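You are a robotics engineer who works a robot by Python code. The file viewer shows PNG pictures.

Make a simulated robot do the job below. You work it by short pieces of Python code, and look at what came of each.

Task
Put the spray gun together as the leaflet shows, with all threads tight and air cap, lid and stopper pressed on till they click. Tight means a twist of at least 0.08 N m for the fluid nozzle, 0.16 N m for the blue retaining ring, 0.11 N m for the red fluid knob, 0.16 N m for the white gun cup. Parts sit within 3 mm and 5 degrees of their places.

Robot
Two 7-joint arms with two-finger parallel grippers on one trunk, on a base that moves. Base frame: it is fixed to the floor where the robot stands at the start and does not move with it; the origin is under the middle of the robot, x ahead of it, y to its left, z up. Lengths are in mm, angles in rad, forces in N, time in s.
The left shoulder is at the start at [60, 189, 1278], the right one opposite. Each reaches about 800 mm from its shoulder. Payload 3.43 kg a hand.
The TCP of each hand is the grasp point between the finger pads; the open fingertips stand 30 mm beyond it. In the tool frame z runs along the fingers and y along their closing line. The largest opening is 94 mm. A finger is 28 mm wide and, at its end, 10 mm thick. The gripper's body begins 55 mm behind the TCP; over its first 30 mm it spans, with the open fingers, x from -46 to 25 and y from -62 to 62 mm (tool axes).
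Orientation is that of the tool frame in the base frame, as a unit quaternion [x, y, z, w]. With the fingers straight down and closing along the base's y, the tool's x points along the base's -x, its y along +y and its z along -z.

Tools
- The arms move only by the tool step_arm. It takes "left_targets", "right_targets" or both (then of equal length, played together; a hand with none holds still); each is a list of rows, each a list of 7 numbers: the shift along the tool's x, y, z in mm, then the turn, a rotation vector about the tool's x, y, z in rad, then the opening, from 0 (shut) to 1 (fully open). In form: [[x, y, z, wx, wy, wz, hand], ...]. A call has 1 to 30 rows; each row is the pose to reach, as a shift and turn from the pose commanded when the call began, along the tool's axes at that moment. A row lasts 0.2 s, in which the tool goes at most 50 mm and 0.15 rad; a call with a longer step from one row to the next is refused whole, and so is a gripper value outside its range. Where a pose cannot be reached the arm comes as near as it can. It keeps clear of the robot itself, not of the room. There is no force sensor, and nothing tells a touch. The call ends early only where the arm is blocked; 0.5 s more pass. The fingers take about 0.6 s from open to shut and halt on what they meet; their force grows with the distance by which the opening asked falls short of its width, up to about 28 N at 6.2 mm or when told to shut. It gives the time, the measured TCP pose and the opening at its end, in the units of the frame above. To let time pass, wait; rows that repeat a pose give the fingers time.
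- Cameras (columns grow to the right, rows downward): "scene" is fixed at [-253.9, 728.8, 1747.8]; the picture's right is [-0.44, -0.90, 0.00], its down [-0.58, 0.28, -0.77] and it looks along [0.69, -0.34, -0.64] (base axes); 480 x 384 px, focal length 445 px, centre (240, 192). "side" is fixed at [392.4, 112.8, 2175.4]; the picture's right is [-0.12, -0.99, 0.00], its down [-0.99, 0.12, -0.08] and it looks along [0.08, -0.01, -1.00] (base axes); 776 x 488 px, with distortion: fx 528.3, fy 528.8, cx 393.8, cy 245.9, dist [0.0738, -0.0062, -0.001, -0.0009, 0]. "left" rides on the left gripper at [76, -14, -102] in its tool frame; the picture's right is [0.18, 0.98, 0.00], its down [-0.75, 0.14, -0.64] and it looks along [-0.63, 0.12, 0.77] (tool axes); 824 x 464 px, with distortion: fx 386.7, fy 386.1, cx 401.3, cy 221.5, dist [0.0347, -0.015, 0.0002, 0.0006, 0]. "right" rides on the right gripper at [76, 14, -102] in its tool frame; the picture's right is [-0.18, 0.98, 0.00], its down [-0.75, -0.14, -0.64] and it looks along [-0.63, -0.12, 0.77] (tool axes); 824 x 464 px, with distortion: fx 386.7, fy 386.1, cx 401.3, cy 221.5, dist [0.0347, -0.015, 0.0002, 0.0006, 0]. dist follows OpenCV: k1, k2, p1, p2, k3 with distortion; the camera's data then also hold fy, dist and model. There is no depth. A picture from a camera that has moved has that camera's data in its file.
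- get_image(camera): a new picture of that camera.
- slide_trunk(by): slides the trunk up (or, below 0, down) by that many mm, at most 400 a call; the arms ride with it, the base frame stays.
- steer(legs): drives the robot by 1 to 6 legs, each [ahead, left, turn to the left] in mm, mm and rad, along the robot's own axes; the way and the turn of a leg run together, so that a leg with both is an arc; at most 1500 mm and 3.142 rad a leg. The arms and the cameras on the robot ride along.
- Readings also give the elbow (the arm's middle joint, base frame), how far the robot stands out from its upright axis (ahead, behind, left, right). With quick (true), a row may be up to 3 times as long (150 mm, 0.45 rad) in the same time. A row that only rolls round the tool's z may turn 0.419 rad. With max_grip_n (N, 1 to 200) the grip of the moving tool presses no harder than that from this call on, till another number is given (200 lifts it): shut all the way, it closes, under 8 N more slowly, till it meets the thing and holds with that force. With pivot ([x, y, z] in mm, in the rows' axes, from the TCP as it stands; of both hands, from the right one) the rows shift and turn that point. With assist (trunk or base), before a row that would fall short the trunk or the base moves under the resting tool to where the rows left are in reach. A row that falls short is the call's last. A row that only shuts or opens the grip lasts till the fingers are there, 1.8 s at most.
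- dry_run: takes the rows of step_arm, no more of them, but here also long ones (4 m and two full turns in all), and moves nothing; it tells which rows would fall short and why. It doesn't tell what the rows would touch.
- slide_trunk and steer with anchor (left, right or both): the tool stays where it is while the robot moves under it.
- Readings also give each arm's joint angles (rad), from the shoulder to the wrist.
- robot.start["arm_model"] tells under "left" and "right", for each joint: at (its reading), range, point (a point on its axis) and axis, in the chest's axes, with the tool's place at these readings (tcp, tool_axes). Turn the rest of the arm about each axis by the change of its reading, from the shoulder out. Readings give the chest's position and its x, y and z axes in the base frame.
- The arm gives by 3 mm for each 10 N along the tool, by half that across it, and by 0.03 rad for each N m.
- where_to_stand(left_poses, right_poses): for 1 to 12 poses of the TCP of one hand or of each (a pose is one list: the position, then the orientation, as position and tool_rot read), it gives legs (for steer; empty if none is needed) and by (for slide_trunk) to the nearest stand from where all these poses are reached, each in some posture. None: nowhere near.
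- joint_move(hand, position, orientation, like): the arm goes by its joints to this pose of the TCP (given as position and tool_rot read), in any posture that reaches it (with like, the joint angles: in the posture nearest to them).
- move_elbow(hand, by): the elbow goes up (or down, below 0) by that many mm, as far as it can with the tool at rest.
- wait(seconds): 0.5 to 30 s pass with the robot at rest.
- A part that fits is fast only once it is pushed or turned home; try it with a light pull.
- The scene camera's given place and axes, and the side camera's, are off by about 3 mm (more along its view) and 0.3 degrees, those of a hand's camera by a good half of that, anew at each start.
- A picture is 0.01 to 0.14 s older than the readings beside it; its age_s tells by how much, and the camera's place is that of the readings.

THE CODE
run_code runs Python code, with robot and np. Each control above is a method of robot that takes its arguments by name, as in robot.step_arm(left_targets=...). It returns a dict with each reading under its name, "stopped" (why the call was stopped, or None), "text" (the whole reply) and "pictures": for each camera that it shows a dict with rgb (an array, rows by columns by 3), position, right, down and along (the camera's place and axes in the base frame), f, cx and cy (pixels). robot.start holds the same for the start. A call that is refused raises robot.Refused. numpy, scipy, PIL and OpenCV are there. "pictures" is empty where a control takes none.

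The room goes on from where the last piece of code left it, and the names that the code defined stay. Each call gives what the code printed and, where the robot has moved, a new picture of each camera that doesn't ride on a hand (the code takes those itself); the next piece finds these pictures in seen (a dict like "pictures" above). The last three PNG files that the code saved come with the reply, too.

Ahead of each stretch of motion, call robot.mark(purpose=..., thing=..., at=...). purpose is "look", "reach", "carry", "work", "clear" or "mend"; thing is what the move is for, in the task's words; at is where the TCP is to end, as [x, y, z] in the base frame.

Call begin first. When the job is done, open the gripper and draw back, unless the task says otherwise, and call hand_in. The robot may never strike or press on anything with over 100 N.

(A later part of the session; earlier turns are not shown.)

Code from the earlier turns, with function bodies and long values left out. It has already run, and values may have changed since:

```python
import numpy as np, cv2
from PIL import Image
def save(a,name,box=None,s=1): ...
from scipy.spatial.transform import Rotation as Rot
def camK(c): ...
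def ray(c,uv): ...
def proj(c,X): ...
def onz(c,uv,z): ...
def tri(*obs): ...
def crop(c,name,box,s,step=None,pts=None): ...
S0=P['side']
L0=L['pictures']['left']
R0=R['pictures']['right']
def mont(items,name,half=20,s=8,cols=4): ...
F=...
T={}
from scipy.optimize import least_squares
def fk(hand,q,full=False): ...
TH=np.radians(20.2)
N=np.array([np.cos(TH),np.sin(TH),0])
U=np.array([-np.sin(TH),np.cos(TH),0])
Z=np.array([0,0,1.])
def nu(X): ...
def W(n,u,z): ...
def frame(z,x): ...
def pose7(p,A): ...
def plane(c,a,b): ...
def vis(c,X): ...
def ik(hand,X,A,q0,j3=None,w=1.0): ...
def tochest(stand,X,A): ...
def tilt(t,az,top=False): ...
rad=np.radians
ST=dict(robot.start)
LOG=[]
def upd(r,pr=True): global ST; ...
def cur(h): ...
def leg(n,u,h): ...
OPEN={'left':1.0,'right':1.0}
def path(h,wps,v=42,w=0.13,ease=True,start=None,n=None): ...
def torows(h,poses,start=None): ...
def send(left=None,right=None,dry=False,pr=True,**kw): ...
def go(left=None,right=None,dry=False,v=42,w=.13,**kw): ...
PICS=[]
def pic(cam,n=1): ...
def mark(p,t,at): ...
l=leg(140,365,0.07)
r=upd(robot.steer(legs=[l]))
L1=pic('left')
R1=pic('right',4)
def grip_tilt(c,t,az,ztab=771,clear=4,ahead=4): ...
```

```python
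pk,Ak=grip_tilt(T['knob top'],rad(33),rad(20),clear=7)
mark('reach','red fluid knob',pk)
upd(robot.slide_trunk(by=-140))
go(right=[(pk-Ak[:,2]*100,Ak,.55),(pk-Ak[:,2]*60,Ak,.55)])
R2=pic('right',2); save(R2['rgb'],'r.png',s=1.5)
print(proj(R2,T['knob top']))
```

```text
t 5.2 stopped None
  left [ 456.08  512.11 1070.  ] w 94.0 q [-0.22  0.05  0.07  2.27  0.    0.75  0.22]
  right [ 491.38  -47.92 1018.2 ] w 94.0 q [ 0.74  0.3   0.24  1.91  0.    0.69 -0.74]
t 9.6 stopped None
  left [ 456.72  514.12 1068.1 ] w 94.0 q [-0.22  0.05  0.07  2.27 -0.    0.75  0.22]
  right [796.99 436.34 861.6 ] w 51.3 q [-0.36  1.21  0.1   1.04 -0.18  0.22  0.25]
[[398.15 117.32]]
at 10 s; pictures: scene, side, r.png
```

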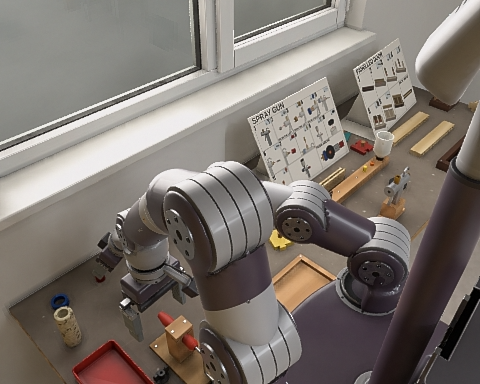

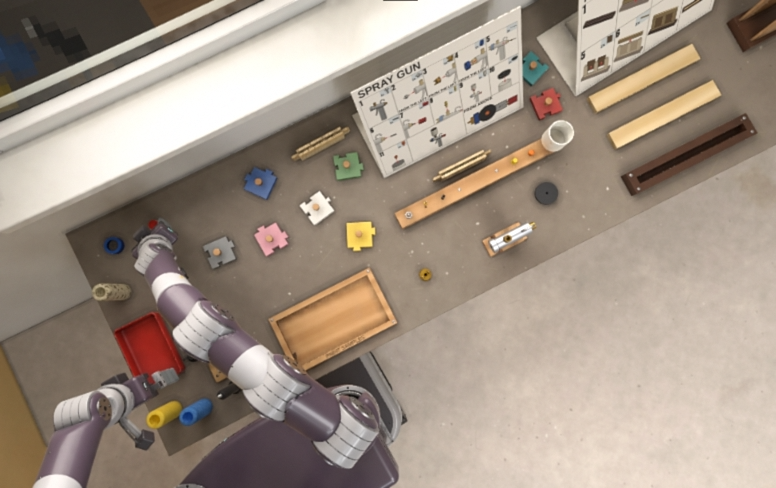

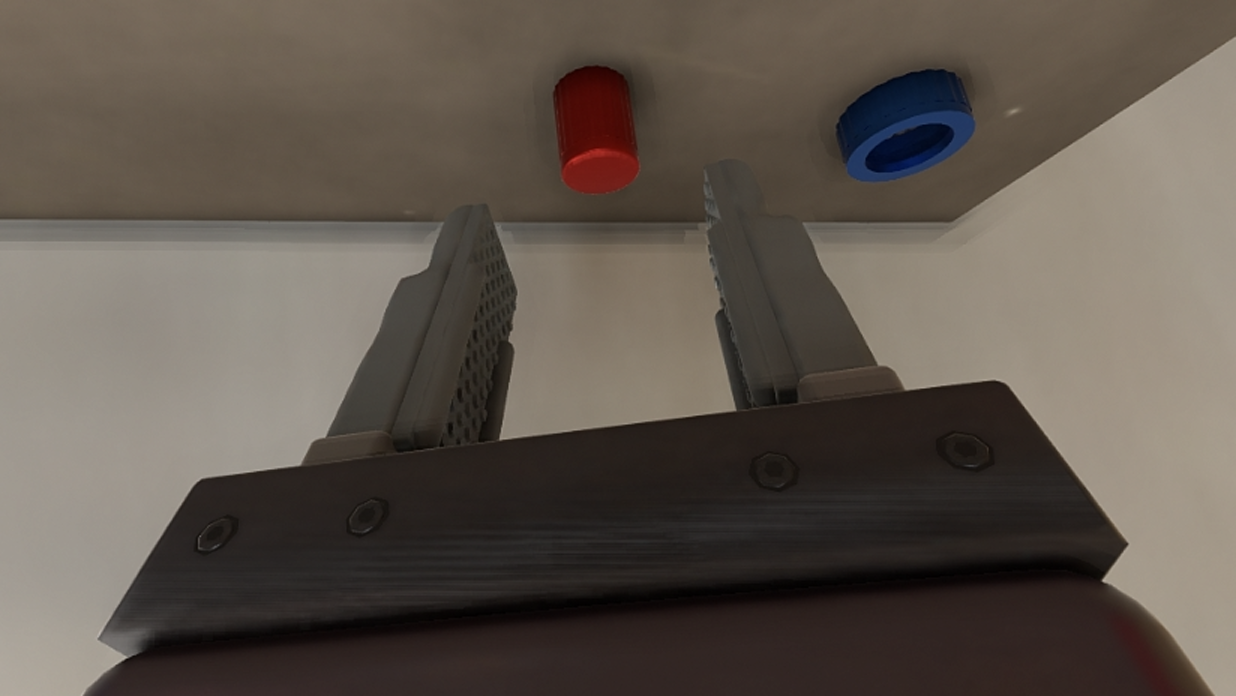

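```python
from scipy.ndimage import map_coordinates, gaussian_filter
def basis(a):
    a=np.array(a,float);a/=np.linalg.norm(a);e=np.cross(a,[0,0,1.] if abs(a[2])<.9 else [1.,0,0]);e/=np.linalg.norm(e);return a,e,np.cross(a,e)
def circ(c,ctr,a,r,part='all',n=40,lim=80):
    """points+tangents on a circle; part: all, near (side facing the camera), far"""
    a,e1,e2=basis(a);d=np.array(c['position'])-ctr;ph=np.arctan2(d@e2,d@e1)
    if part=='all': t=np.linspace(0,2*np.pi,n,endpoint=False)
    elif part=='near': t=ph+rad(np.linspace(-lim,lim,n//2))
    elif part=='far': t=ph+np.pi+rad(np.linspace(-lim,lim,n//2))
    else: t=ph+rad(np.linspace(part[0],part[1],n//2))
    return ctr+r*(np.outer(np.cos(t),e1)+np.outer(np.sin(t),e2)),-np.outer(np.sin(t),e1)+np.outer(np.cos(t),e2)
def sil(c,p0,p1,r,n=8,sides=(1,-1)):
    a,e1,e2=basis(p1-p0);d=np.array(c['position'])-p0;d=d-a*(d@a);D=np.linalg.norm(d);d/=D;s=np.cross(a,d);k=r/D
    X=[p0+f*(p1-p0)+r*(k*d+sg*np.sqrt(1-k*k)*s) for sg in sides for f in np.linspace(.08,.92,n)]
    return np.array(X),np.tile(a,(len(X),1))
def line(p0,p1,n=8):
    return np.array([p0+f*(p1-p0) for f in np.linspace(.1,.9,n)]),np.tile((p1-p0)/np.linalg.norm(p1-p0),(n,1))
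def cat(*l): return np.vstack([a[0] for a in l]),np.vstack([a[1] for a in l])
def findedges(c,X,Tn,k):
    if 'sm' not in c: c['sm']=gaussian_filter((c['rgb'].astype(float)),(.6,.6,0))
    uv=proj(c,X);t=proj(c,X+.2*Tn)-uv;t/=np.linalg.norm(t,axis=1)[:,None];nn=np.c_[-t[:,1],t[:,0]]
    s=np.arange(-k-1,k+1.01,.25);G=0
    for o in(-.7,0,.7):
        Q=uv[:,None]+s[None,:,None]*nn[:,None]+o*t[:,None]
        G=G+np.stack([map_coordinates(c['sm'][...,i],[Q[...,1],Q[...,0]],order=1,mode='nearest') for i in range(3)],-1)/3
    g=np.linalg.norm(G[:,4:]-G[:,:-4],axis=2);sc=s[2:-2]
    gw=g*np.exp(-.5*(sc/(1.2*k))**2);i=np.clip(gw.argmax(1),2,g.shape[1]-3);off=[];ok=[]
    for j,ii in enumerate(i):
        y=g[j,ii-2:ii+3];p=np.polyfit(sc[ii-2:ii+3],y,2)
        o=-p[1]/(2*p[0]) if p[0]<0 else 99; good=abs(o-sc[ii])<.6 and abs(o)<=k and y[2]>4
        off.append(o if good else 0);ok.append(good)
    ok=np.array(ok)&(uv[:,0]>2)&(uv[:,0]<c['rgb'].shape[1]-3)&(uv[:,1]>2)&(uv[:,1]<c['rgb'].shape[0]-3)
    return uv+np.array(off)[:,None]*nn,nn,ok
def fit(model,x0,cams,sig=None,ks=(5,3,2,1.5),shift=0,pr=True):
    """model(x,c)->(X,T). shift: sigma (mm) of a free offset for each picture"""
    x0=np.array(x0,float);m=len(x0);x=np.r_[x0,np.zeros(3*len(cams) if shift else 0)];sig=np.array(sig if sig is not None else [50]*m,float)
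    def M(x,i):
        X,Tn=model(x[:m],cams[i]);return (X+x[m+3*i:m+3*i+3] if shift else X),Tn
    for k in ks:
        E=[findedges(c,*M(x,i),k) for i,c in enumerate(cams)]
        def f(x):
            r=[((proj(c,M(x,i)[0])-E[i][0])*E[i][1]).sum(1)[E[i][2]] for i,c in enumerate(cams)]
            r=np.concatenate(r); r=np.sign(r)*np.sqrt(2*.25*np.log1p(r*r/.25/2)*2)
            return np.r_[r,(x[:m]-x0)/sig,x[m:]/shift if shift else []]
        R_=least_squares(f,x,x_scale=np.r_[np.minimum(sig,1),np.ones(len(x)-m)]);x=R_.x
    if pr: print('fit',x[:m],'rms',round(float(np.sqrt(np.mean(R_.fun[:-len(x)]**2))),2),'n',[f"{e[2].sum()}/{len(e[2])}" for e in E],x[m:].reshape(-1,3).round(1).tolist() if shift else '')
    global LASTFIT; LASTFIT=[(c,proj(c,M(x,i)[0])) for i,c in enumerate(cams)]
    return x[:m]
def show(fits,name,size=420,cols=3,gain=1):
    ims=[]
    for c,uv in fits:
        ctr=(uv.max(0)+uv.min(0))/2;half=int(max(np.ptp(uv,axis=0))/2*1.25+8);s=size/(2*half)
        Mx=np.array([[s,0,size/2-s*ctr[0]],[0,s,size/2-s*ctr[1]]])
        im=cv2.warpAffine(np.clip(c['rgb']*float(gain),0,255).astype(np.uint8),Mx,(size,size),flags=cv2.INTER_CUBIC)
        for q in uv: cv2.circle(im,tuple(int(round(a)) for a in Mx@[q[0],q[1],1]),1,(0,255,0),-1)
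        ims.append(im)
    cols=min(cols,len(ims))
    while len(ims)%cols: ims.append(np.zeros_like(ims[0]))
    Image.fromarray(np.vstack([np.hstack(ims[i:i+cols]) for i in range(0,len(ims),cols)])).save(name)
def m_cyl(x,c):
    b=W(x[0],x[1],x[2]);t=b+Z*x[3]
    return cat(circ(c,t,Z,x[4]),circ(c,b,Z,x[4],'near'),sil(c,b,t,x[4]))
xk=fit(m_cyl,[837,449,772,30,12],[L0,L1,R1,R2],shift=1.);f1=LASTFIT
def m_ring(x,c):
    b=W(x[0],x[1],x[2]);t=b+Z*x[3]
    return cat(circ(c,t,Z,x[4]),circ(c,t,Z,x[5]),circ(c,b,Z,x[4],'near'),sil(c,b,t,x[4],4))
xr=fit(m_ring,[837.5,567.5,772,18,21,14.5],[L0,L1,R2],shift=1.)
show(f1+LASTFIT,'a.png',330,4,1.5)
```

```text
fit [836.65 449.55 772.21  30.3   12.43] rms 0.34 n ['76/76', '76/76', '76/76', '75/76'] [[-0.9, 0.5, -0.2], [0.5, -0.2, 0.3], [1.5, -0.0, 0.8], [-1.1, -0.3, -0.8]]
fit [838.3  568.53 772.09  16.94  21.33  14.58] rms 0.28 n ['108/108', '106/108', '108/108'] [[-0.6, 0.7, 0.6], [0.8, -0.1, 0.6], [-0.2, -0.6, -1.2]]
at 10 s; pictures: a.png
```

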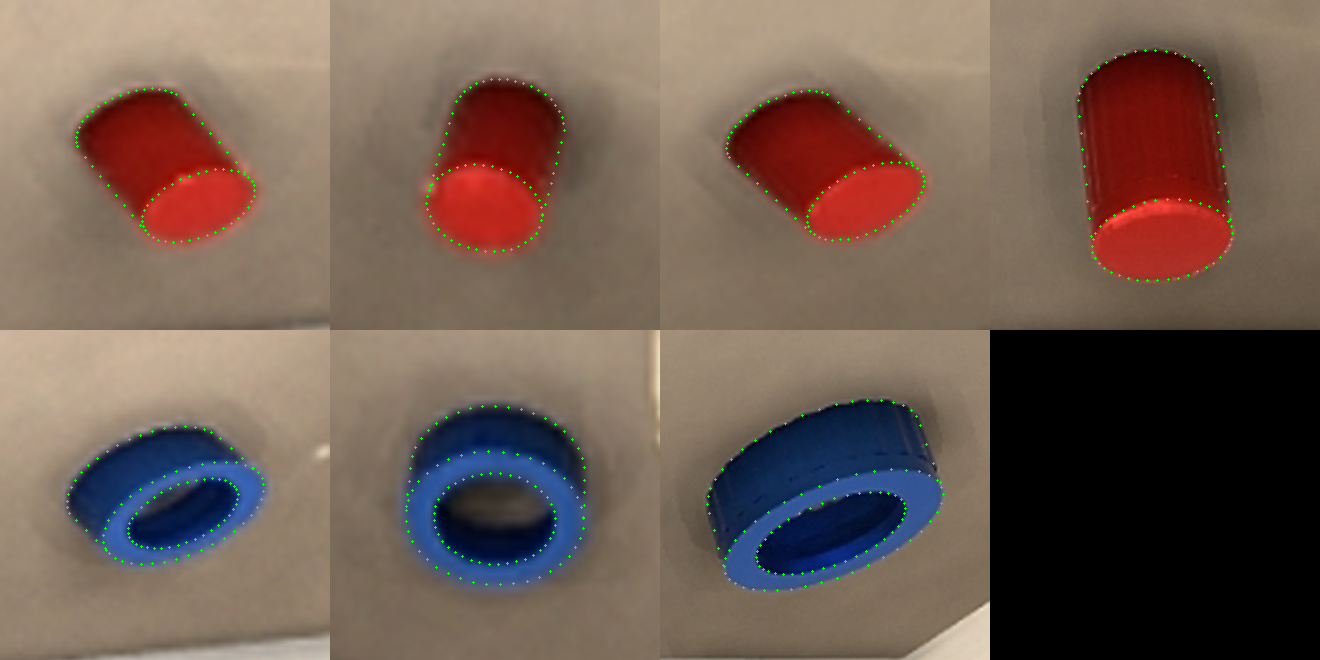

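```python
ZT=772.
pk,Ak=grip_tilt(W(836.2,449.3,0),rad(33),rad(20),ztab=ZT,clear=7)
mark('reach','red fluid knob',pk)
rows=torows('right',path('right',[(pk,Ak,.45)],v=30))
rows.append(rows[-1][:6]+[0])
send(right=rows,max_grip_n=18)
R3=pic('right',2); save(R3['rgb'],'r.png',s=1.5); print(nu(pk))
```

```text
t 11.7 stopped None
  left [ 456.81  514.08 1068.  ] w 94.0 q [-0.22  0.05  0.07  2.27 -0.    0.75  0.22]
  right [827.   446.08 810.2 ] w 24.9 q [-0.36  1.54 -0.03  0.69 -0.13  0.36  0.18]
[828.12 446.36 811.79]
at 12 s; pictures: scene, side, r.png
```

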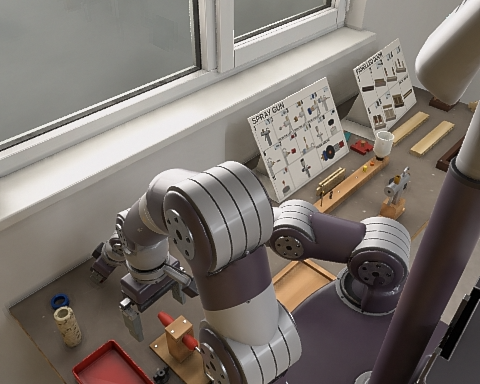

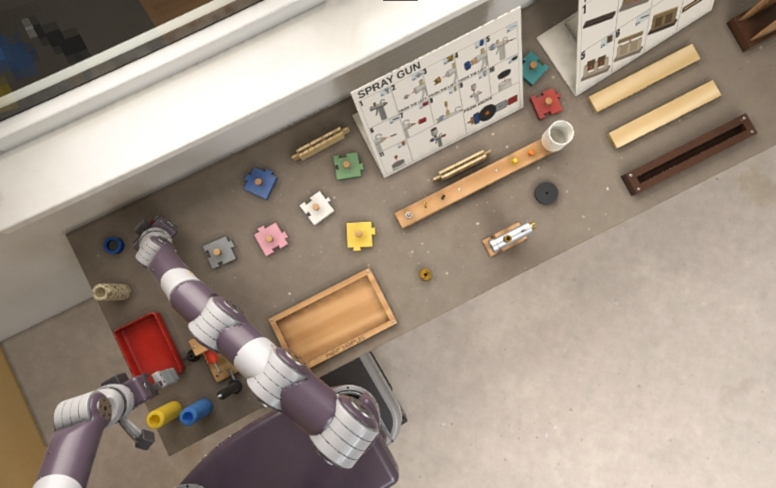

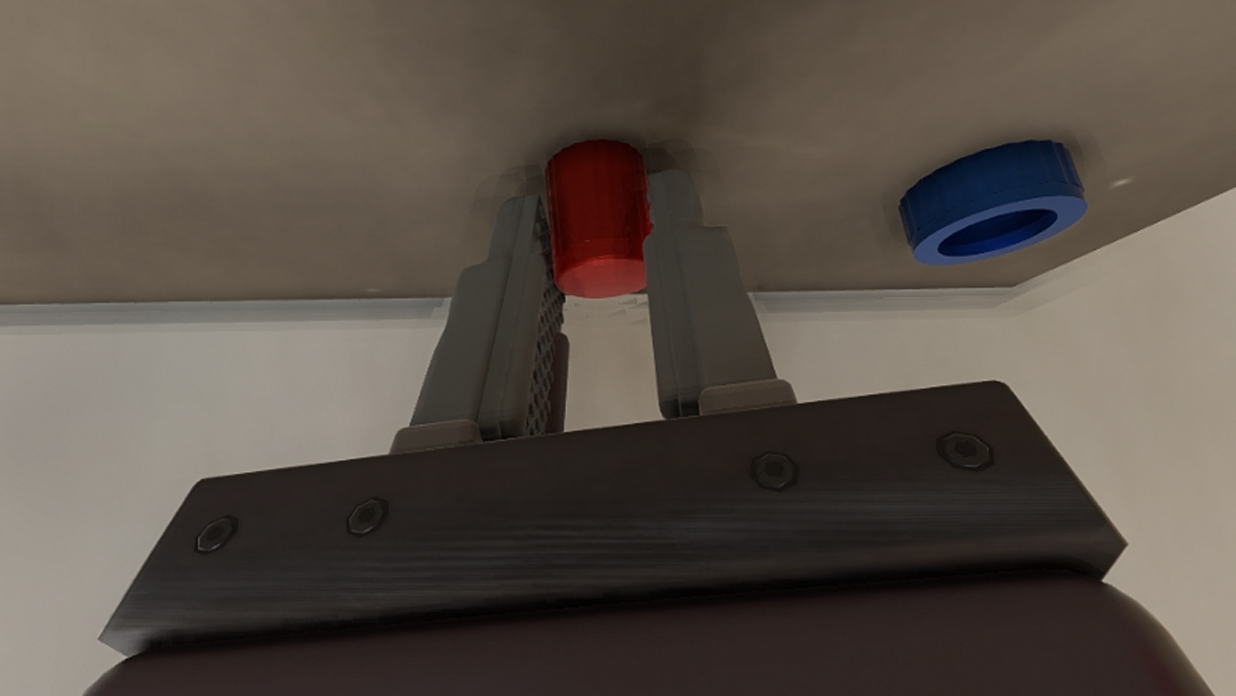

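```python
KNOB_G=cur('right'); print('knob grip',nu(KNOB_G[0]))
def vert(az): return frame(-Z,-(N*np.cos(az)+U*np.sin(az)))   # camera on the side opposite to az
def roll(A,a): return A@Rot.from_euler('z',a).as_matrix()
AF=frame(-U,Z);AR=frame(U,Z)  # camera on top
tests=[('left','nozzle',W(563.7,-151,833),vert(0)),('left','cap',W(405,-120,806),vert(0)),('left','front',W(391,-255,905),AF),('left','front far',W(391,-190,905),AF),
('right','needle',W(561,-199,890),vert(0)),('right','needle up',W(561,-199,950),vert(0)),('right','spring',W(561,-249,850),vert(0)),('right','rear',W(391,-430,905),AR),('right','rear far',W(391,-550,905),AR),
('right','filter',W(562,-461,840),vert(0)),('right','cup',W(563,-569,895),vert(0)),('right','top',W(391,-318,1030),vert(0)),('right','top2',W(391,-318,1110),vert(0)),('left','top2',W(391,-318,1110),vert(0))]
for stand in [(105,-320,0,0),(105,-320,0,-70),(105,-320,0,-140),(130,-320,0,-50)]:
    print(stand)
    for h,nm,X,A in tests:
        best=None
        for q5 in ((0,) if abs(A[2,2])>.9 else (1.5,-1.5)):
          for q7 in (-1.5,1.5):
            q,e=ik(h,*tochest(stand,X,A),np.array([0,.5,.4,1.6,q5,.5 if q5==0 else -1.4,q7]))
            if best is None or e<best[1]-.01: best=(q,e)
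        print('  ',h,nm,best[0],round(best[1],1))
```

```text
knob grip [827.   446.08 810.2 ]
(105, -320, 0, 0)
   left nozzle [-0.05  1.17  0.49  1.25 -0.    0.24  0.05] 0.0
   left cap [ 0.04  1.01  0.86  1.52  0.   -0.25 -0.05] 0.0
   left front [ 0.34  1.58  0.45  1.4  -1.9  -1.47  2.87] 0.0
   left front far [ 0.57  1.59  0.41  1.34 -2.13 -1.46  2.97] 0.0
   right needle [-0.66  1.31  0.22  0.97  0.    0.64  0.66] 0.0
   right needle up [-0.66  1.12  0.25  1.08  0.    0.68  0.66] 0.0
   right spring [-0.58  1.33  0.28  1.02  0.    0.51  0.58] 0.0
   right rear [ 0.51  1.59  0.42  1.36 -2.07 -1.46  2.94] 0.0
   right rear far [ 0.83  1.44  0.91  0.59 -2.39 -1.72 -3.  ] 0.0
   right filter [-0.12  1.15  0.48  1.26  0.    0.25  0.11] 0.0
   right cup [ 0.15  0.97  0.5   1.38  0.    0.29 -0.15] 0.0
   right top [-0.7   0.34  0.6   1.97  0.01  0.22  0.69] 0.0
   right top2 [-0.7   0.15  0.48  2.05  0.    0.46  0.69] 0.0
   left top2 [-0.69  0.15  0.48  2.06 -0.    0.46  0.69] 0.0
(105, -320, 0, -70)
   left nozzle [-0.05  0.93  0.51  1.4  -0.    0.29  0.05] 0.0
   left cap [ 0.04  0.74  0.88  1.73  0.   -0.21 -0.05] 0.0
   left front [ 0.34  1.32  0.51  1.64 -1.89 -1.46  2.82] 0.0
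   left front far [ 0.57  1.33  0.48  1.58 -2.13 -1.44  2.94] 0.0
   right needle [-0.66  1.1   0.25  1.1   0.    0.69  0.66] 0.0
   right needle up [-0.66  0.95  0.25  1.17  0.    0.77  0.66] 0.0
   right spring [-0.58  1.1   0.33  1.17  0.    0.55  0.58] 0.0
   right rear [ 0.51  1.33  0.49  1.6  -2.07 -1.44  2.9 ] 0.0
   right rear far [ 0.83  1.07  1.14  0.74 -2.39 -1.72 -3.  ] 0.0
   right filter [-0.12  0.92  0.51  1.42  0.    0.3   0.11] 0.0
   right cup [ 0.15  0.77  0.49  1.51  0.    0.38 -0.15] 0.0
   right top [-0.7   0.17  0.5   2.05  0.    0.43  0.69] 0.0
   right top2 [-0.7   0.02  0.37  2.06  0.    0.7   0.69] 0.0
   left top2 [-0.69  0.02  0.37  2.06 -0.    0.7   0.69] 0.0
(105, -320, 0, -140)
   left nozzle [-0.05  0.73  0.5   1.53 -0.    0.38  0.05] 0.0
   left cap [ 0.04  0.48  0.85  1.92  0.01 -0.11 -0.05] 0.0
   left front [ 0.34  1.08  0.53  1.87 -1.89 -1.46  2.82] 0.0
   left front far [ 0.57  1.08  0.5   1.8  -2.13 -1.44  2.94] 0.0
   right needle [-0.66  0.93  0.25  1.18  0.    0.79  0.66] 0.0
   right needle up [-0.66  0.82  0.22  1.21  0.    0.9   0.66] 0.0
   right spring [-0.58  0.91  0.33  1.27  0.    0.63  0.58] 0.0
   right rear [ 0.51  1.08  0.51  1.82 -2.07 -1.44  2.91] 0.0
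   right rear far [ 0.83  0.77  1.16  1.   -2.39 -1.72 -3.  ] 0.0
   right filter [-0.12  0.72  0.49  1.54  0.    0.39  0.12] 0.0
   right cup [ 0.15  0.59  0.45  1.6   0.    0.5  -0.15] 0.0
   right top [-0.7   0.04  0.38  2.06  0.    0.66  0.69] 0.0
   right top2 [-0.7  -0.06  0.26  1.99  0.    0.95  0.69] 0.0
   left top2 [-0.69 -0.06  0.26  2.   -0.    0.95  0.69] 0.0
(130, -320, 0, -50)
   left nozzle [-0.06  0.94  0.57  1.44 -0.    0.2   0.06] 0.0
   left cap [ 0.05  0.79  0.94  1.71  0.   -0.3  -0.05] 0.0
   left front [ 0.38  1.4   0.53  1.63 -1.92 -1.42  2.76] 0.0
   left front far [ 0.62  1.4   0.49  1.57 -2.17 -1.39  2.89] 0.0
   right needle [-0.69  1.08  0.31  1.16  0.    0.6   0.69] 0.0
   right needle up [-0.69  0.92  0.3   1.24  0.    0.67  0.69] 0.0
   right spring [-0.61  1.09  0.38  1.21  0.    0.46  0.61] 0.0
   right rear [ 0.56  1.4   0.5   1.59 -2.11 -1.39  2.85] 0.0
   right rear far [ 0.89  1.1   1.27  0.55 -2.45 -1.74 -3.  ] 0.0
   right filter [-0.13  0.92  0.56  1.46  0.    0.2   0.12] 0.0
   right cup [ 0.16  0.76  0.55  1.56  0.    0.28 -0.16] 0.0
   right top [-0.75  0.18  0.54  2.1   0.    0.32  0.75] 0.0
   right top2 [-0.75  0.    0.4   2.13  0.    0.6   0.75] 0.0
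   left top2 [-0.75  0.    0.4   2.14  0.    0.6   0.75] 0.0
at 12 s; pictures: none, as the robot has not moved
```

```python
def boxpts(x,y,z,st=7):
    g=np.meshgrid(*[np.linspace(a,b,max(2,int((b-a)/st)+1)) for a,b in(x,y,z)]);Pp=np.stack([a.ravel() for a in g],1)
    m=np.zeros(len(Pp),bool)
    for i,(a,b) in enumerate((x,y,z)): m|=(Pp[:,i]==a)|(Pp[:,i]==b)
    return Pp[m]
def handpts(h,o):
    w=o*47;s=-1 if h=='left' else 1
    f=np.vstack([boxpts((-14,14),(w,w+10),(10,30),5),boxpts((-14,14),(w,w+20),(-55,10))]);f=np.vstack([f,f*[1,-1,1]])
    b=np.vstack([boxpts((-46,25),(-62,62),(-85,-55)),boxpts((-48,40),(-66,66),(-135,-85))])
    t=np.linspace(0,2*np.pi,36);wr=np.array([[55*np.cos(a),55*np.sin(a),z] for a in t for z in range(-260,-134,10)])
    Rc=np.array([[-.18*s,.98,0],[-.75,-.14*s,-.64],[-.63,-.12*s,.77]]);cm=boxpts((-24,24),(-21,21),(-23,2))@Rc+[76,14*s,-102]
    return {'fingers':f,'body':np.vstack([b,wr]),'cam':cm}
OBS={'sleeve':('c',721,599,22,882),'rstand':('b',(430,600),(400,470),875),'frame':('c',378,444,25,915),'yel':('c',393,608,24,885),'blu':('c',362,539,24,885),'redtray':('b',(460,640),(530,650),805),'puz':('c',700,334,55,805),
'wall':('b',(922,2000),(-2000,2000),3000),'table':('b',(290,925),(-1270,665),772),'rack':('b',(541,583),(-600,-125),802),'needle':('c',561,-199,5,887),'spring':('c',561,-249,5,835),'cup':('c',563,-569,32,896),
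'gun':('b',(374,408),(-415,-283),924),'inlet':('c',391,-318,10,947),'hook':('b',(387,395),(-410,-365),955),'stand':('b',(365,417),(-385,-312),830),'cap':('c',405,-120,17,796),'lid':('c',450,-502,30,786),'wood':('b',(620,660),(-415,-255),830),'leaflet':('b',(700,900),(-565,-135),1020),'rail':('b',(335,400),(-1050,-690),805),'tray':('b',(320,490),(0,298),795),'filter':('c',562,-461,7,821),'stopper':('c',561,-508,7,814)}
def clearance(h,poses,skip=(),lim=30,pr=True):
    res={}
    for i,(p,A,o) in enumerate(poses):
        for part,Q in handpts(h,o).items():
            X=(Q@A.T+p)@np.array([N,U,Z]).T
            for k,ob in OBS.items():
                if k in skip: continue
                if ob[0]=='c': dh=np.hypot(X[:,0]-ob[1],X[:,1]-ob[2])-ob[3];top=ob[4]
                else:
                    a=np.maximum(ob[1][0]-X[:,0],X[:,0]-ob[1][1]);b=np.maximum(ob[2][0]-X[:,1],X[:,1]-ob[2][1]);dh=np.where((a>0)&(b>0),np.hypot(a,b),np.maximum(a,b));top=ob[3]
                dz=X[:,2]-top;d=np.where((dh>0)&(dz>0),np.hypot(dh,dz),np.maximum(dh,dz)).min()
                if d<lim and d<res.get((k,part),(1e9,))[0]: res[(k,part)]=(round(float(d),1),i)
    if pr: print(h,len(poses),'clear',res)
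    return res
pr_,Ar=grip_tilt(W(838.3,568.3,0),rad(33),rad(38),ztab=ZT,clear=3.5,ahead=3)
pL=path('left',[(pr_-Ar[:,2]*170,Ar,.72),(pr_-Ar[:,2]*55,Ar,.72)],v=30)
clearance('left',pL+[(pr_,Ar,.72)])
p,A=cur('right')
pR=path('right',[(p+Z*25-A[:,2]*25,A),(W(700,340,930),None),(W(456,113,965),tilt(rad(33),0.06))],v=44)
clearance('right',pR)
send(torows('left',pL),torows('right',pR),dry=True)
```

```text
left 17 clear {('sleeve', 'fingers'): (20.6, 13), ('sleeve', 'body'): (8.4, 16), ('table', 'fingers'): (3.5, 16)}
right 14 clear {('table', 'fingers'): (25.8, 0)}
16 rows: every row is in reach
at 12 s; pictures: scene, side
```

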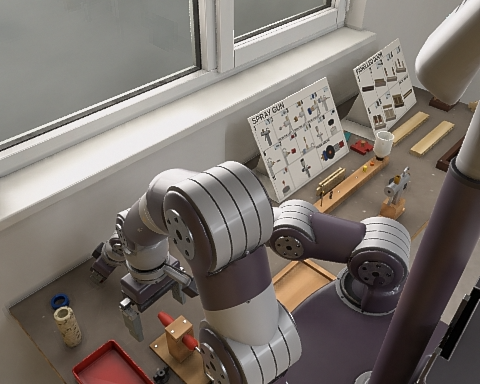

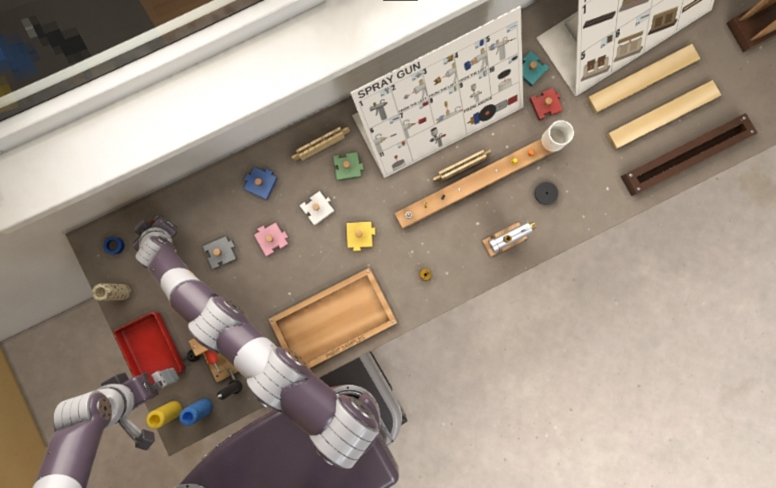

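```python
pr_,Ar=grip_tilt(W(838.3,568.3,0),rad(33),rad(47),ztab=ZT,clear=3.5,ahead=3)
pL=path('left',[(pr_-Ar[:,2]*150+U*15,Ar,.72),(pr_-Ar[:,2]*55,Ar,.72)],v=30)
clearance('left',pL+[(pr_,Ar,.72)])
r=send(torows('left',pL+[(pr_,Ar,.72)]),torows('right',pR),dry=True)
if 'every row' in r['text']:
    mark('reach','blue retaining ring',pr_)
    send(torows('left',pL),torows('right',pR))
    L2=pic('left',2); save(L2['rgb'],'l.png',s=1.5)
    xr2=fit(m_ring,xr,[L2],sig=[5,5,1,.05,.05,.05]); show(LASTFIT,'a.png')
    R4=pic('right'); save(R4['rgb'],'r.png')
```

```text
left 17 clear {('sleeve', 'fingers'): (25.9, 13), ('sleeve', 'body'): (18.7, 16), ('table', 'fingers'): (3.5, 16)}
17 rows: every row is in reach
t 16.2 stopped None
  left [813.07 539.43 857.9 ] w 67.9 q [-0.24  1.38  0.01  0.83 -0.75  0.73  1.52]
  right [456.01 113.42 965.9 ] w 24.9 q [ 0.57 -0.31  0.93  2.36 -0.75 -0.45  0.22]
fit [842.21 566.15 771.87  16.94  21.3   14.61] rms 0.34 n ['108/108']
at 16 s; pictures: scene, side, l.png, a.png, r.png
```

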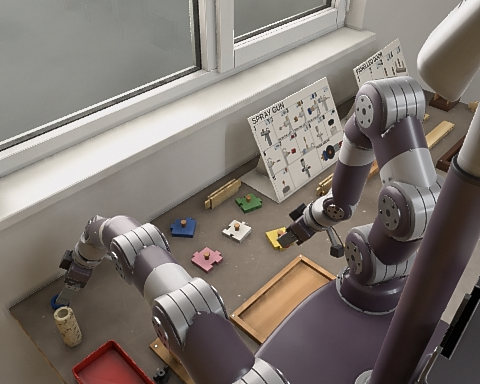

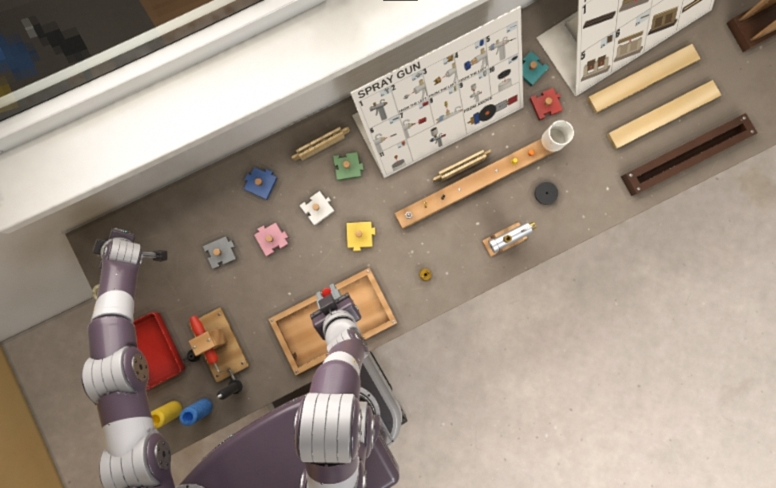

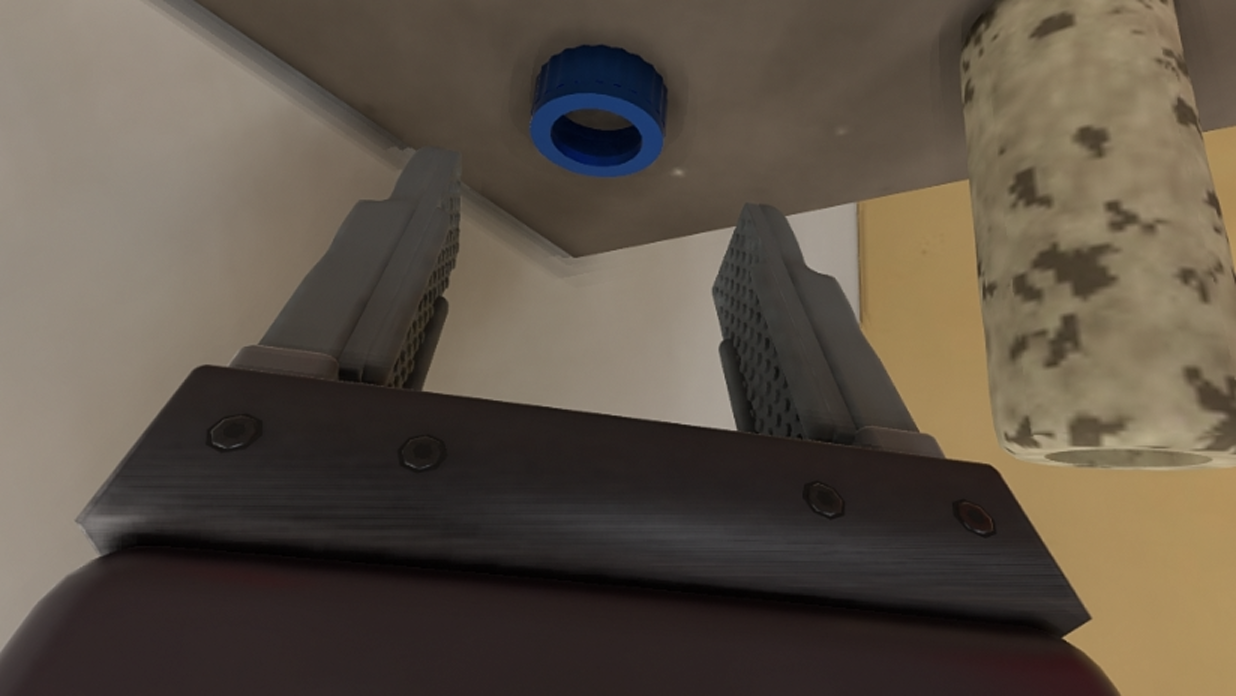

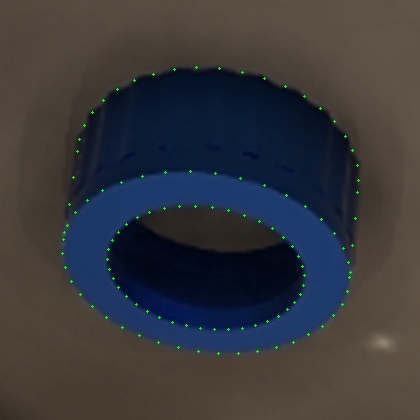

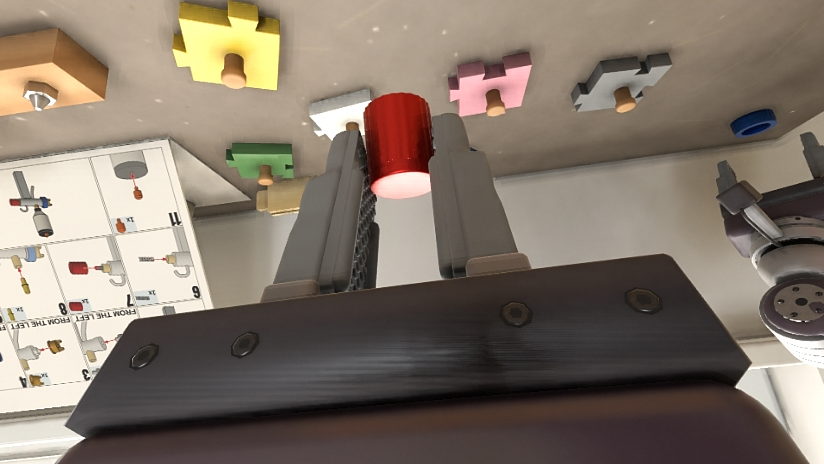

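```python
pr_,Ar=grip_tilt(W(841,567,0),rad(33),rad(47),ztab=ZT,clear=4,ahead=2)
rows=torows('left',path('left',[(pr_,Ar,.62)],v=28)); rows.append(rows[-1][:6]+[0])
send(left=rows,max_grip_n=18)
L3=pic('left',2); save(L3['rgb'],'l.png',s=1.5); RING_G=cur('left'); print(nu(pr_))
R4=pic('right',4)
Image.fromarray(cv2.resize(R4['rgb'][130:420,0:230][::-1,::-1],None,fx=4,fy=4,interpolation=cv2.INTER_CUBIC)).save('b.png')
crop(R4,'c.png',(690,90,824,380),4)
```

```text
t 18.2 stopped None
  left [834.74 560.97 810.7 ] w 58.0 q [-0.2   1.83 -0.19  0.33 -0.59  0.91  1.26]
  right [456.14 113.48 965.8 ] w 24.9 q [ 0.56 -0.31  0.94  2.35 -0.75 -0.45  0.21]
[836.5  562.17 808.79]
at 18 s; pictures: scene, side, l.png, b.png, c.png
```

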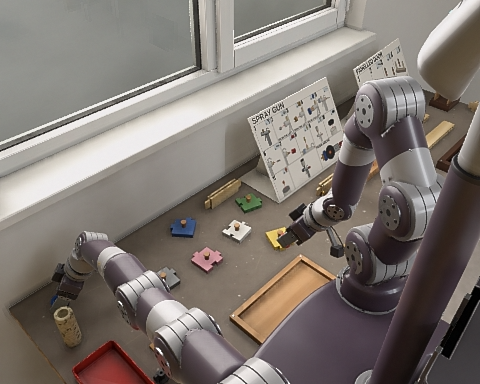

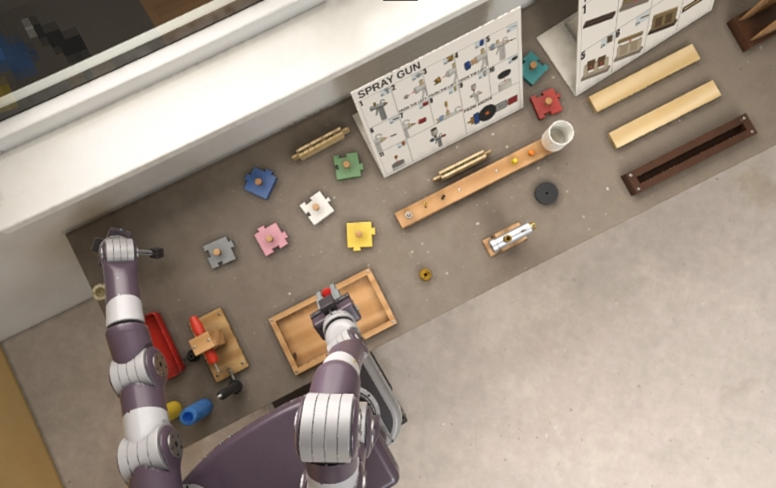

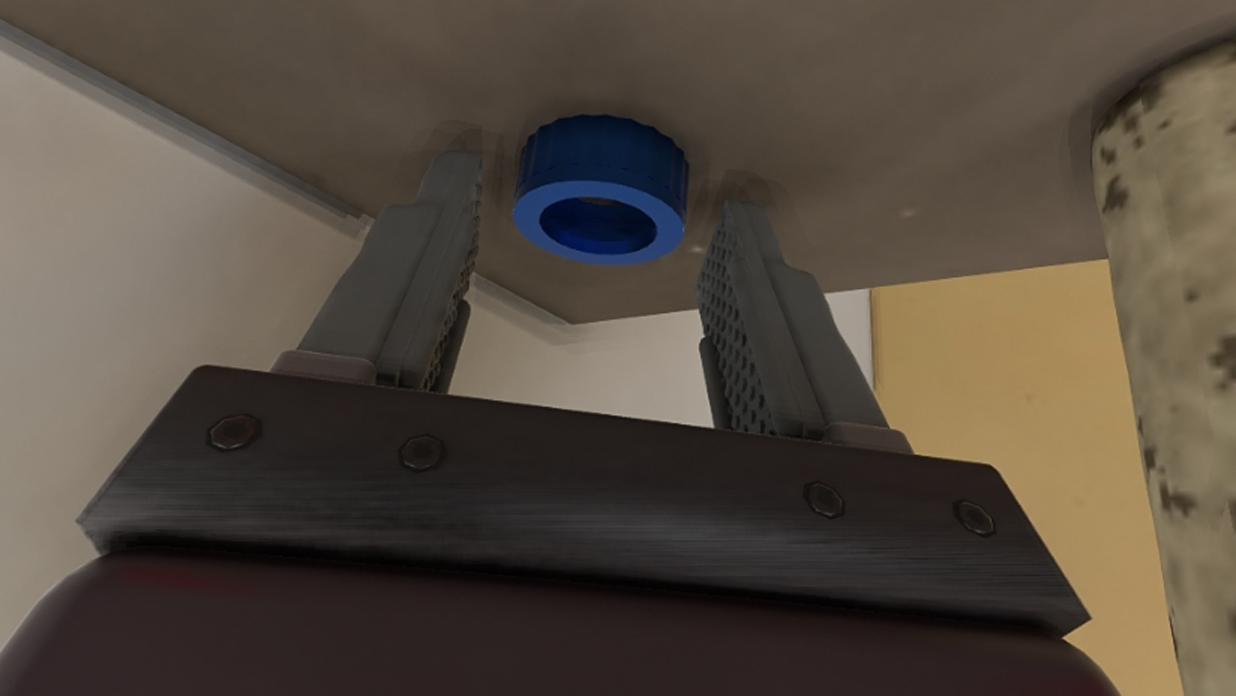

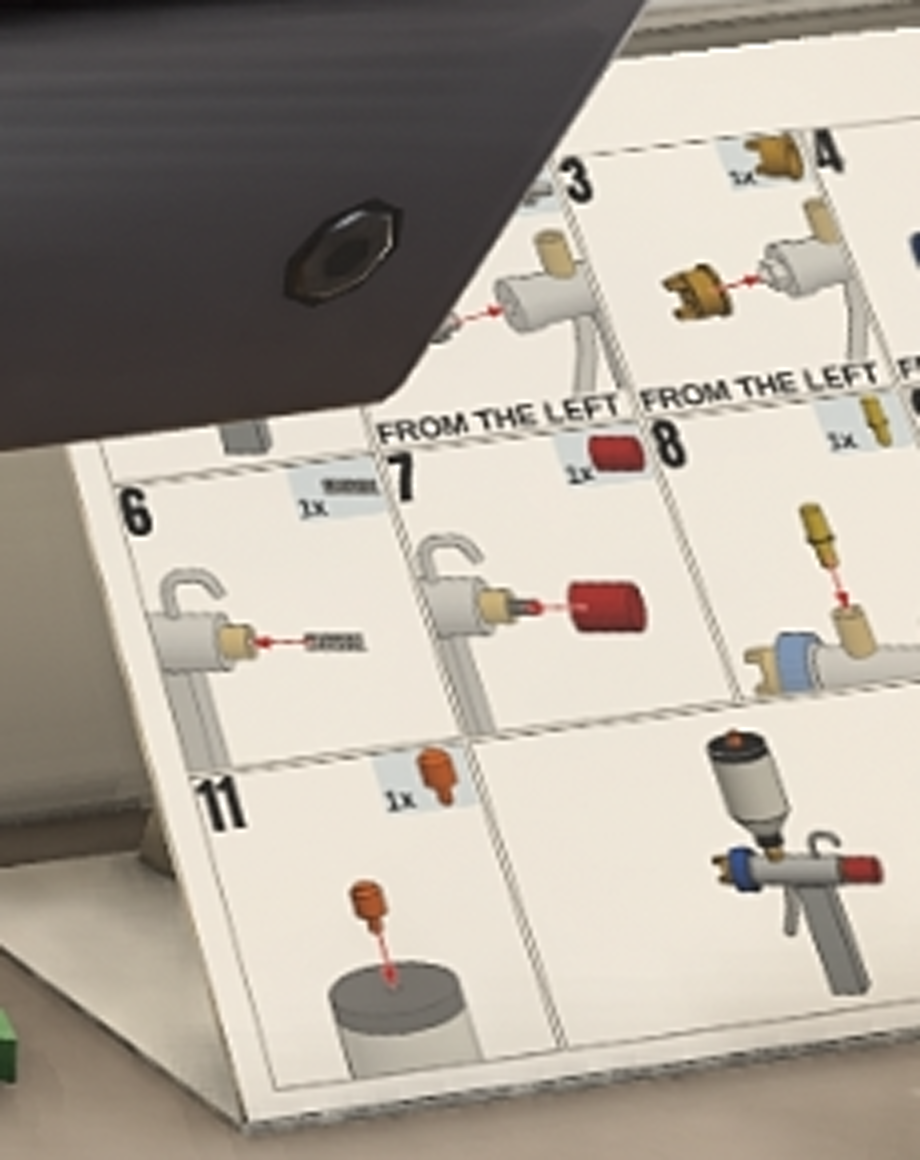

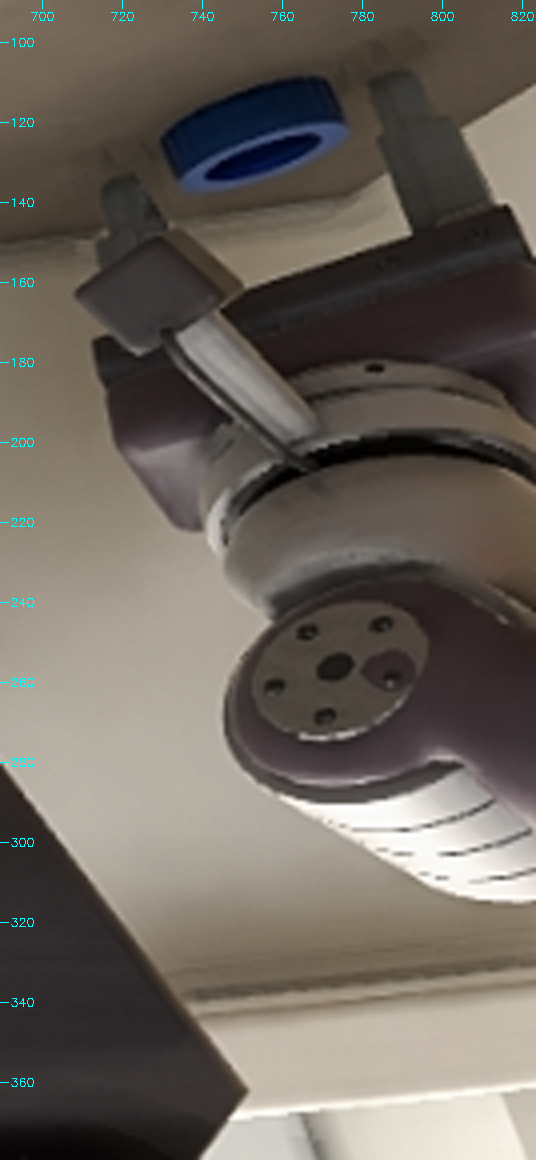

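```python
print(ST['text'])
print(np.array(rows))
print('rot err',Rot.from_matrix(Ar.T@cur('left')[1]).as_rotvec())
xr3=fit(m_ring,xr2,[L3],sig=[5,5,1,.05,.05,.05])
p,A=cur('left'); print('ring in tool',A.T@(W(xr3[0],xr3[1],xr3[2])-p),A.T@(W(xr3[0],xr3[1],xr3[2]+17)-p))
```

```text
time: 18.2
left_position: [589.7, 814.7, 810.7]
left_tool_rot: [-0.531, 0.8, 0.153, 0.234]
left_grip_width: 58.0
left_joint angles: [-0.195, 1.826, -0.188, 0.326, -0.586, 0.911, 1.257]
left_elbow: [287.8, 654.8, 1057.0]
left hand out of reach, approached as far as the arm can: row 4 (row 4: joint 6 at its end (1 is at the shoulder); short by 5.0 mm and 0.0 rad)
right_position: [388.9, 264.0, 965.8]
right_tool_rot: [-0.197, 0.939, 0.061, 0.276]
right_grip_width: 24.9
right_joint angles: [0.565, -0.314, 0.939, 2.354, -0.752, -0.449, 0.213]
right_elbow: [209.9, 228.6, 1398.4]
left joints allow a turn about the tool's z of: [4.189, -1.745]
trunk travel left (down, up): [-712.0, 278.0]
robot x, y, heading: [7.1, 388.7, 0.413]
stands out: [751.0, 240.0, 265.0, 317.0]
chest position: [9.2, 389.2, 1140.6]
chest axes: [[0.9147, 0.4042, -0.0018], [-0.4042, 0.9147, 0.0005], [0.0018, 0.0002, 1.0]]
[[-0.08 -0.26  9.83 -0.    0.    0.    0.7 ]
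 [-0.23 -0.77 29.48 -0.    0.    0.    0.67]
 [-0.39 -1.28 49.13 -0.    0.    0.    0.64]
 [-0.47 -1.54 58.96 -0.    0.    0.    0.62]
 [-0.47 -1.54 58.96 -0.    0.    0.    0.  ]]
rot err [ 0.    0.01 -0.  ]
fit [841.97 567.16 770.49  16.94  21.28  14.63] rms 0.35 n ['108/108'] 
ring in tool [13.61 -0.9  39.01] [ 4.48 -0.96 24.66]
at 18 s; pictures: none, as the robot has not moved
```

```python
def upd(r,pr=True):
    global ST
    ST={k:v for k,v in r.items() if k!='pictures'}; LOG.append(ST)
    if pr:
        print('t',ST['time'],'stopped',ST['stopped'])
        for h in('left','right'): print(' ',h,nu(ST[h+'_position']),'w',ST[h+'_grip_width'],'q',np.array(ST[h+'_joint angles']))
    for ln in ST['text'].split('\n'):
        if ('hand' in ln or 'short' in ln or 'block' in ln or (pr and 'allow' in ln)): print('  !',ln)
    return r
pr_,Ar=grip_tilt(W(841.5,567.3,0),rad(38),rad(45),ztab=ZT,clear=3.5,ahead=1)
pl=path('left',[(pr_,Ar,.58)],n=2); clearance('left',pl)
rows=torows('left',pl); rows.append(rows[-1][:6]+[0])
r=send(left=rows,dry=True)
if 'every row' in r['text']:
    send(left=rows,max_grip_n=18)
    L3=pic('left',2); save(L3['rgb'],'l.png',s=1.5); RING_G=cur('left'); print(nu(pr_))
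```

```text
left 2 clear {('table', 'fingers'): (3.5, 1), ('sleeve', 'body'): (19.6, 1)}
3 rows: every row is in reach
t 19.7 stopped None
  left [833.19 560.79 806.6 ] w 42.4 q [-0.21  1.66 -0.06  0.54 -0.83  0.75  1.49]
  right [455.92 113.45 965.9 ] w 24.9 q [ 0.57 -0.31  0.94  2.35 -0.75 -0.45  0.21]
  ! left joints allow a turn about the tool's z of: [4.538, -1.571]
[835.53 561.33 807.76]
at 20 s; pictures: scene, side, l.png
```

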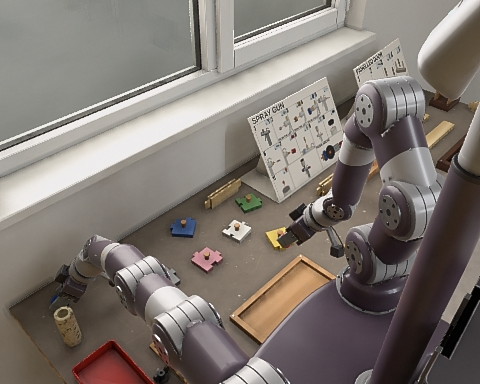

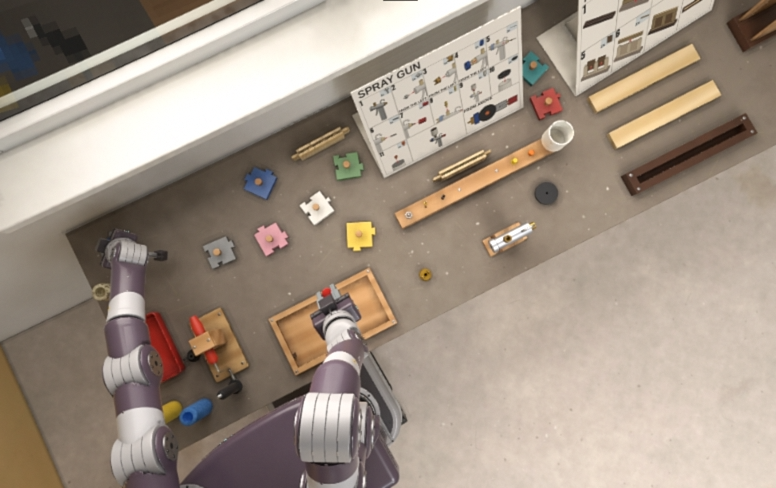

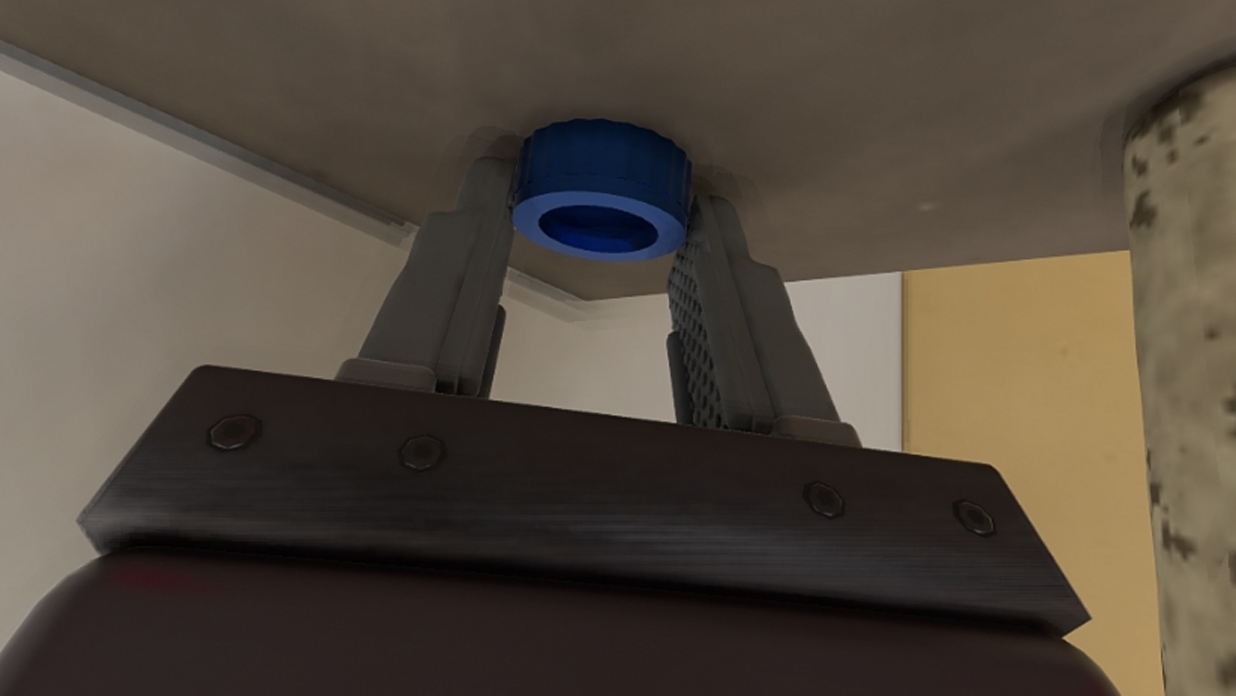

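```python
p,A=cur('left')
pl=path('left',[(p-A[:,2]*30+Z*15,A,0),(p-A[:,2]*150+Z*10,A),(W(540,545,965),tilt(rad(38),0.06))],v=42)
clearance('left',pl)
rows=torows('left',pl); r=send(left=rows,dry=True)
if 'every row' in r['text']:
    mark('carry','blue retaining ring',W(470,-160,807))
    send(left=rows)
    upd(robot.slide_trunk(by=100))
    L4=pic('left',2); R5=pic('right',2); save(L4['rgb'],'l.png');save(R5['rgb'],'r.png')
```

```text
left 11 clear {('table', 'fingers'): (20.1, 0), ('sleeve', 'body'): (21.5, 0)}
11 rows: every row is in reach
t 22.5 stopped None
  left [539.56 544.37 964.  ] w 42.2 q [-0.14 -0.33  1.22  1.87 -2.83  0.29  2.96]
  right [454.2  113.12 965.6 ] w 24.9 q [ 0.56 -0.31  0.95  2.35 -0.74 -0.45  0.2 ]
  ! left joints allow a turn about the tool's z of: [5.934, 0.0]
t 24.1 stopped None
  left [ 539.03  544.68 1063.9 ] w 42.2 q [-0.14 -0.3   1.16  1.91 -2.85  0.3   2.97]
  right [ 455.   112.4 1066.4] w 24.9 q [ 0.56 -0.3   0.9   2.37 -0.75 -0.45  0.21]
at 24 s; pictures: scene, side, l.png, r.png
```

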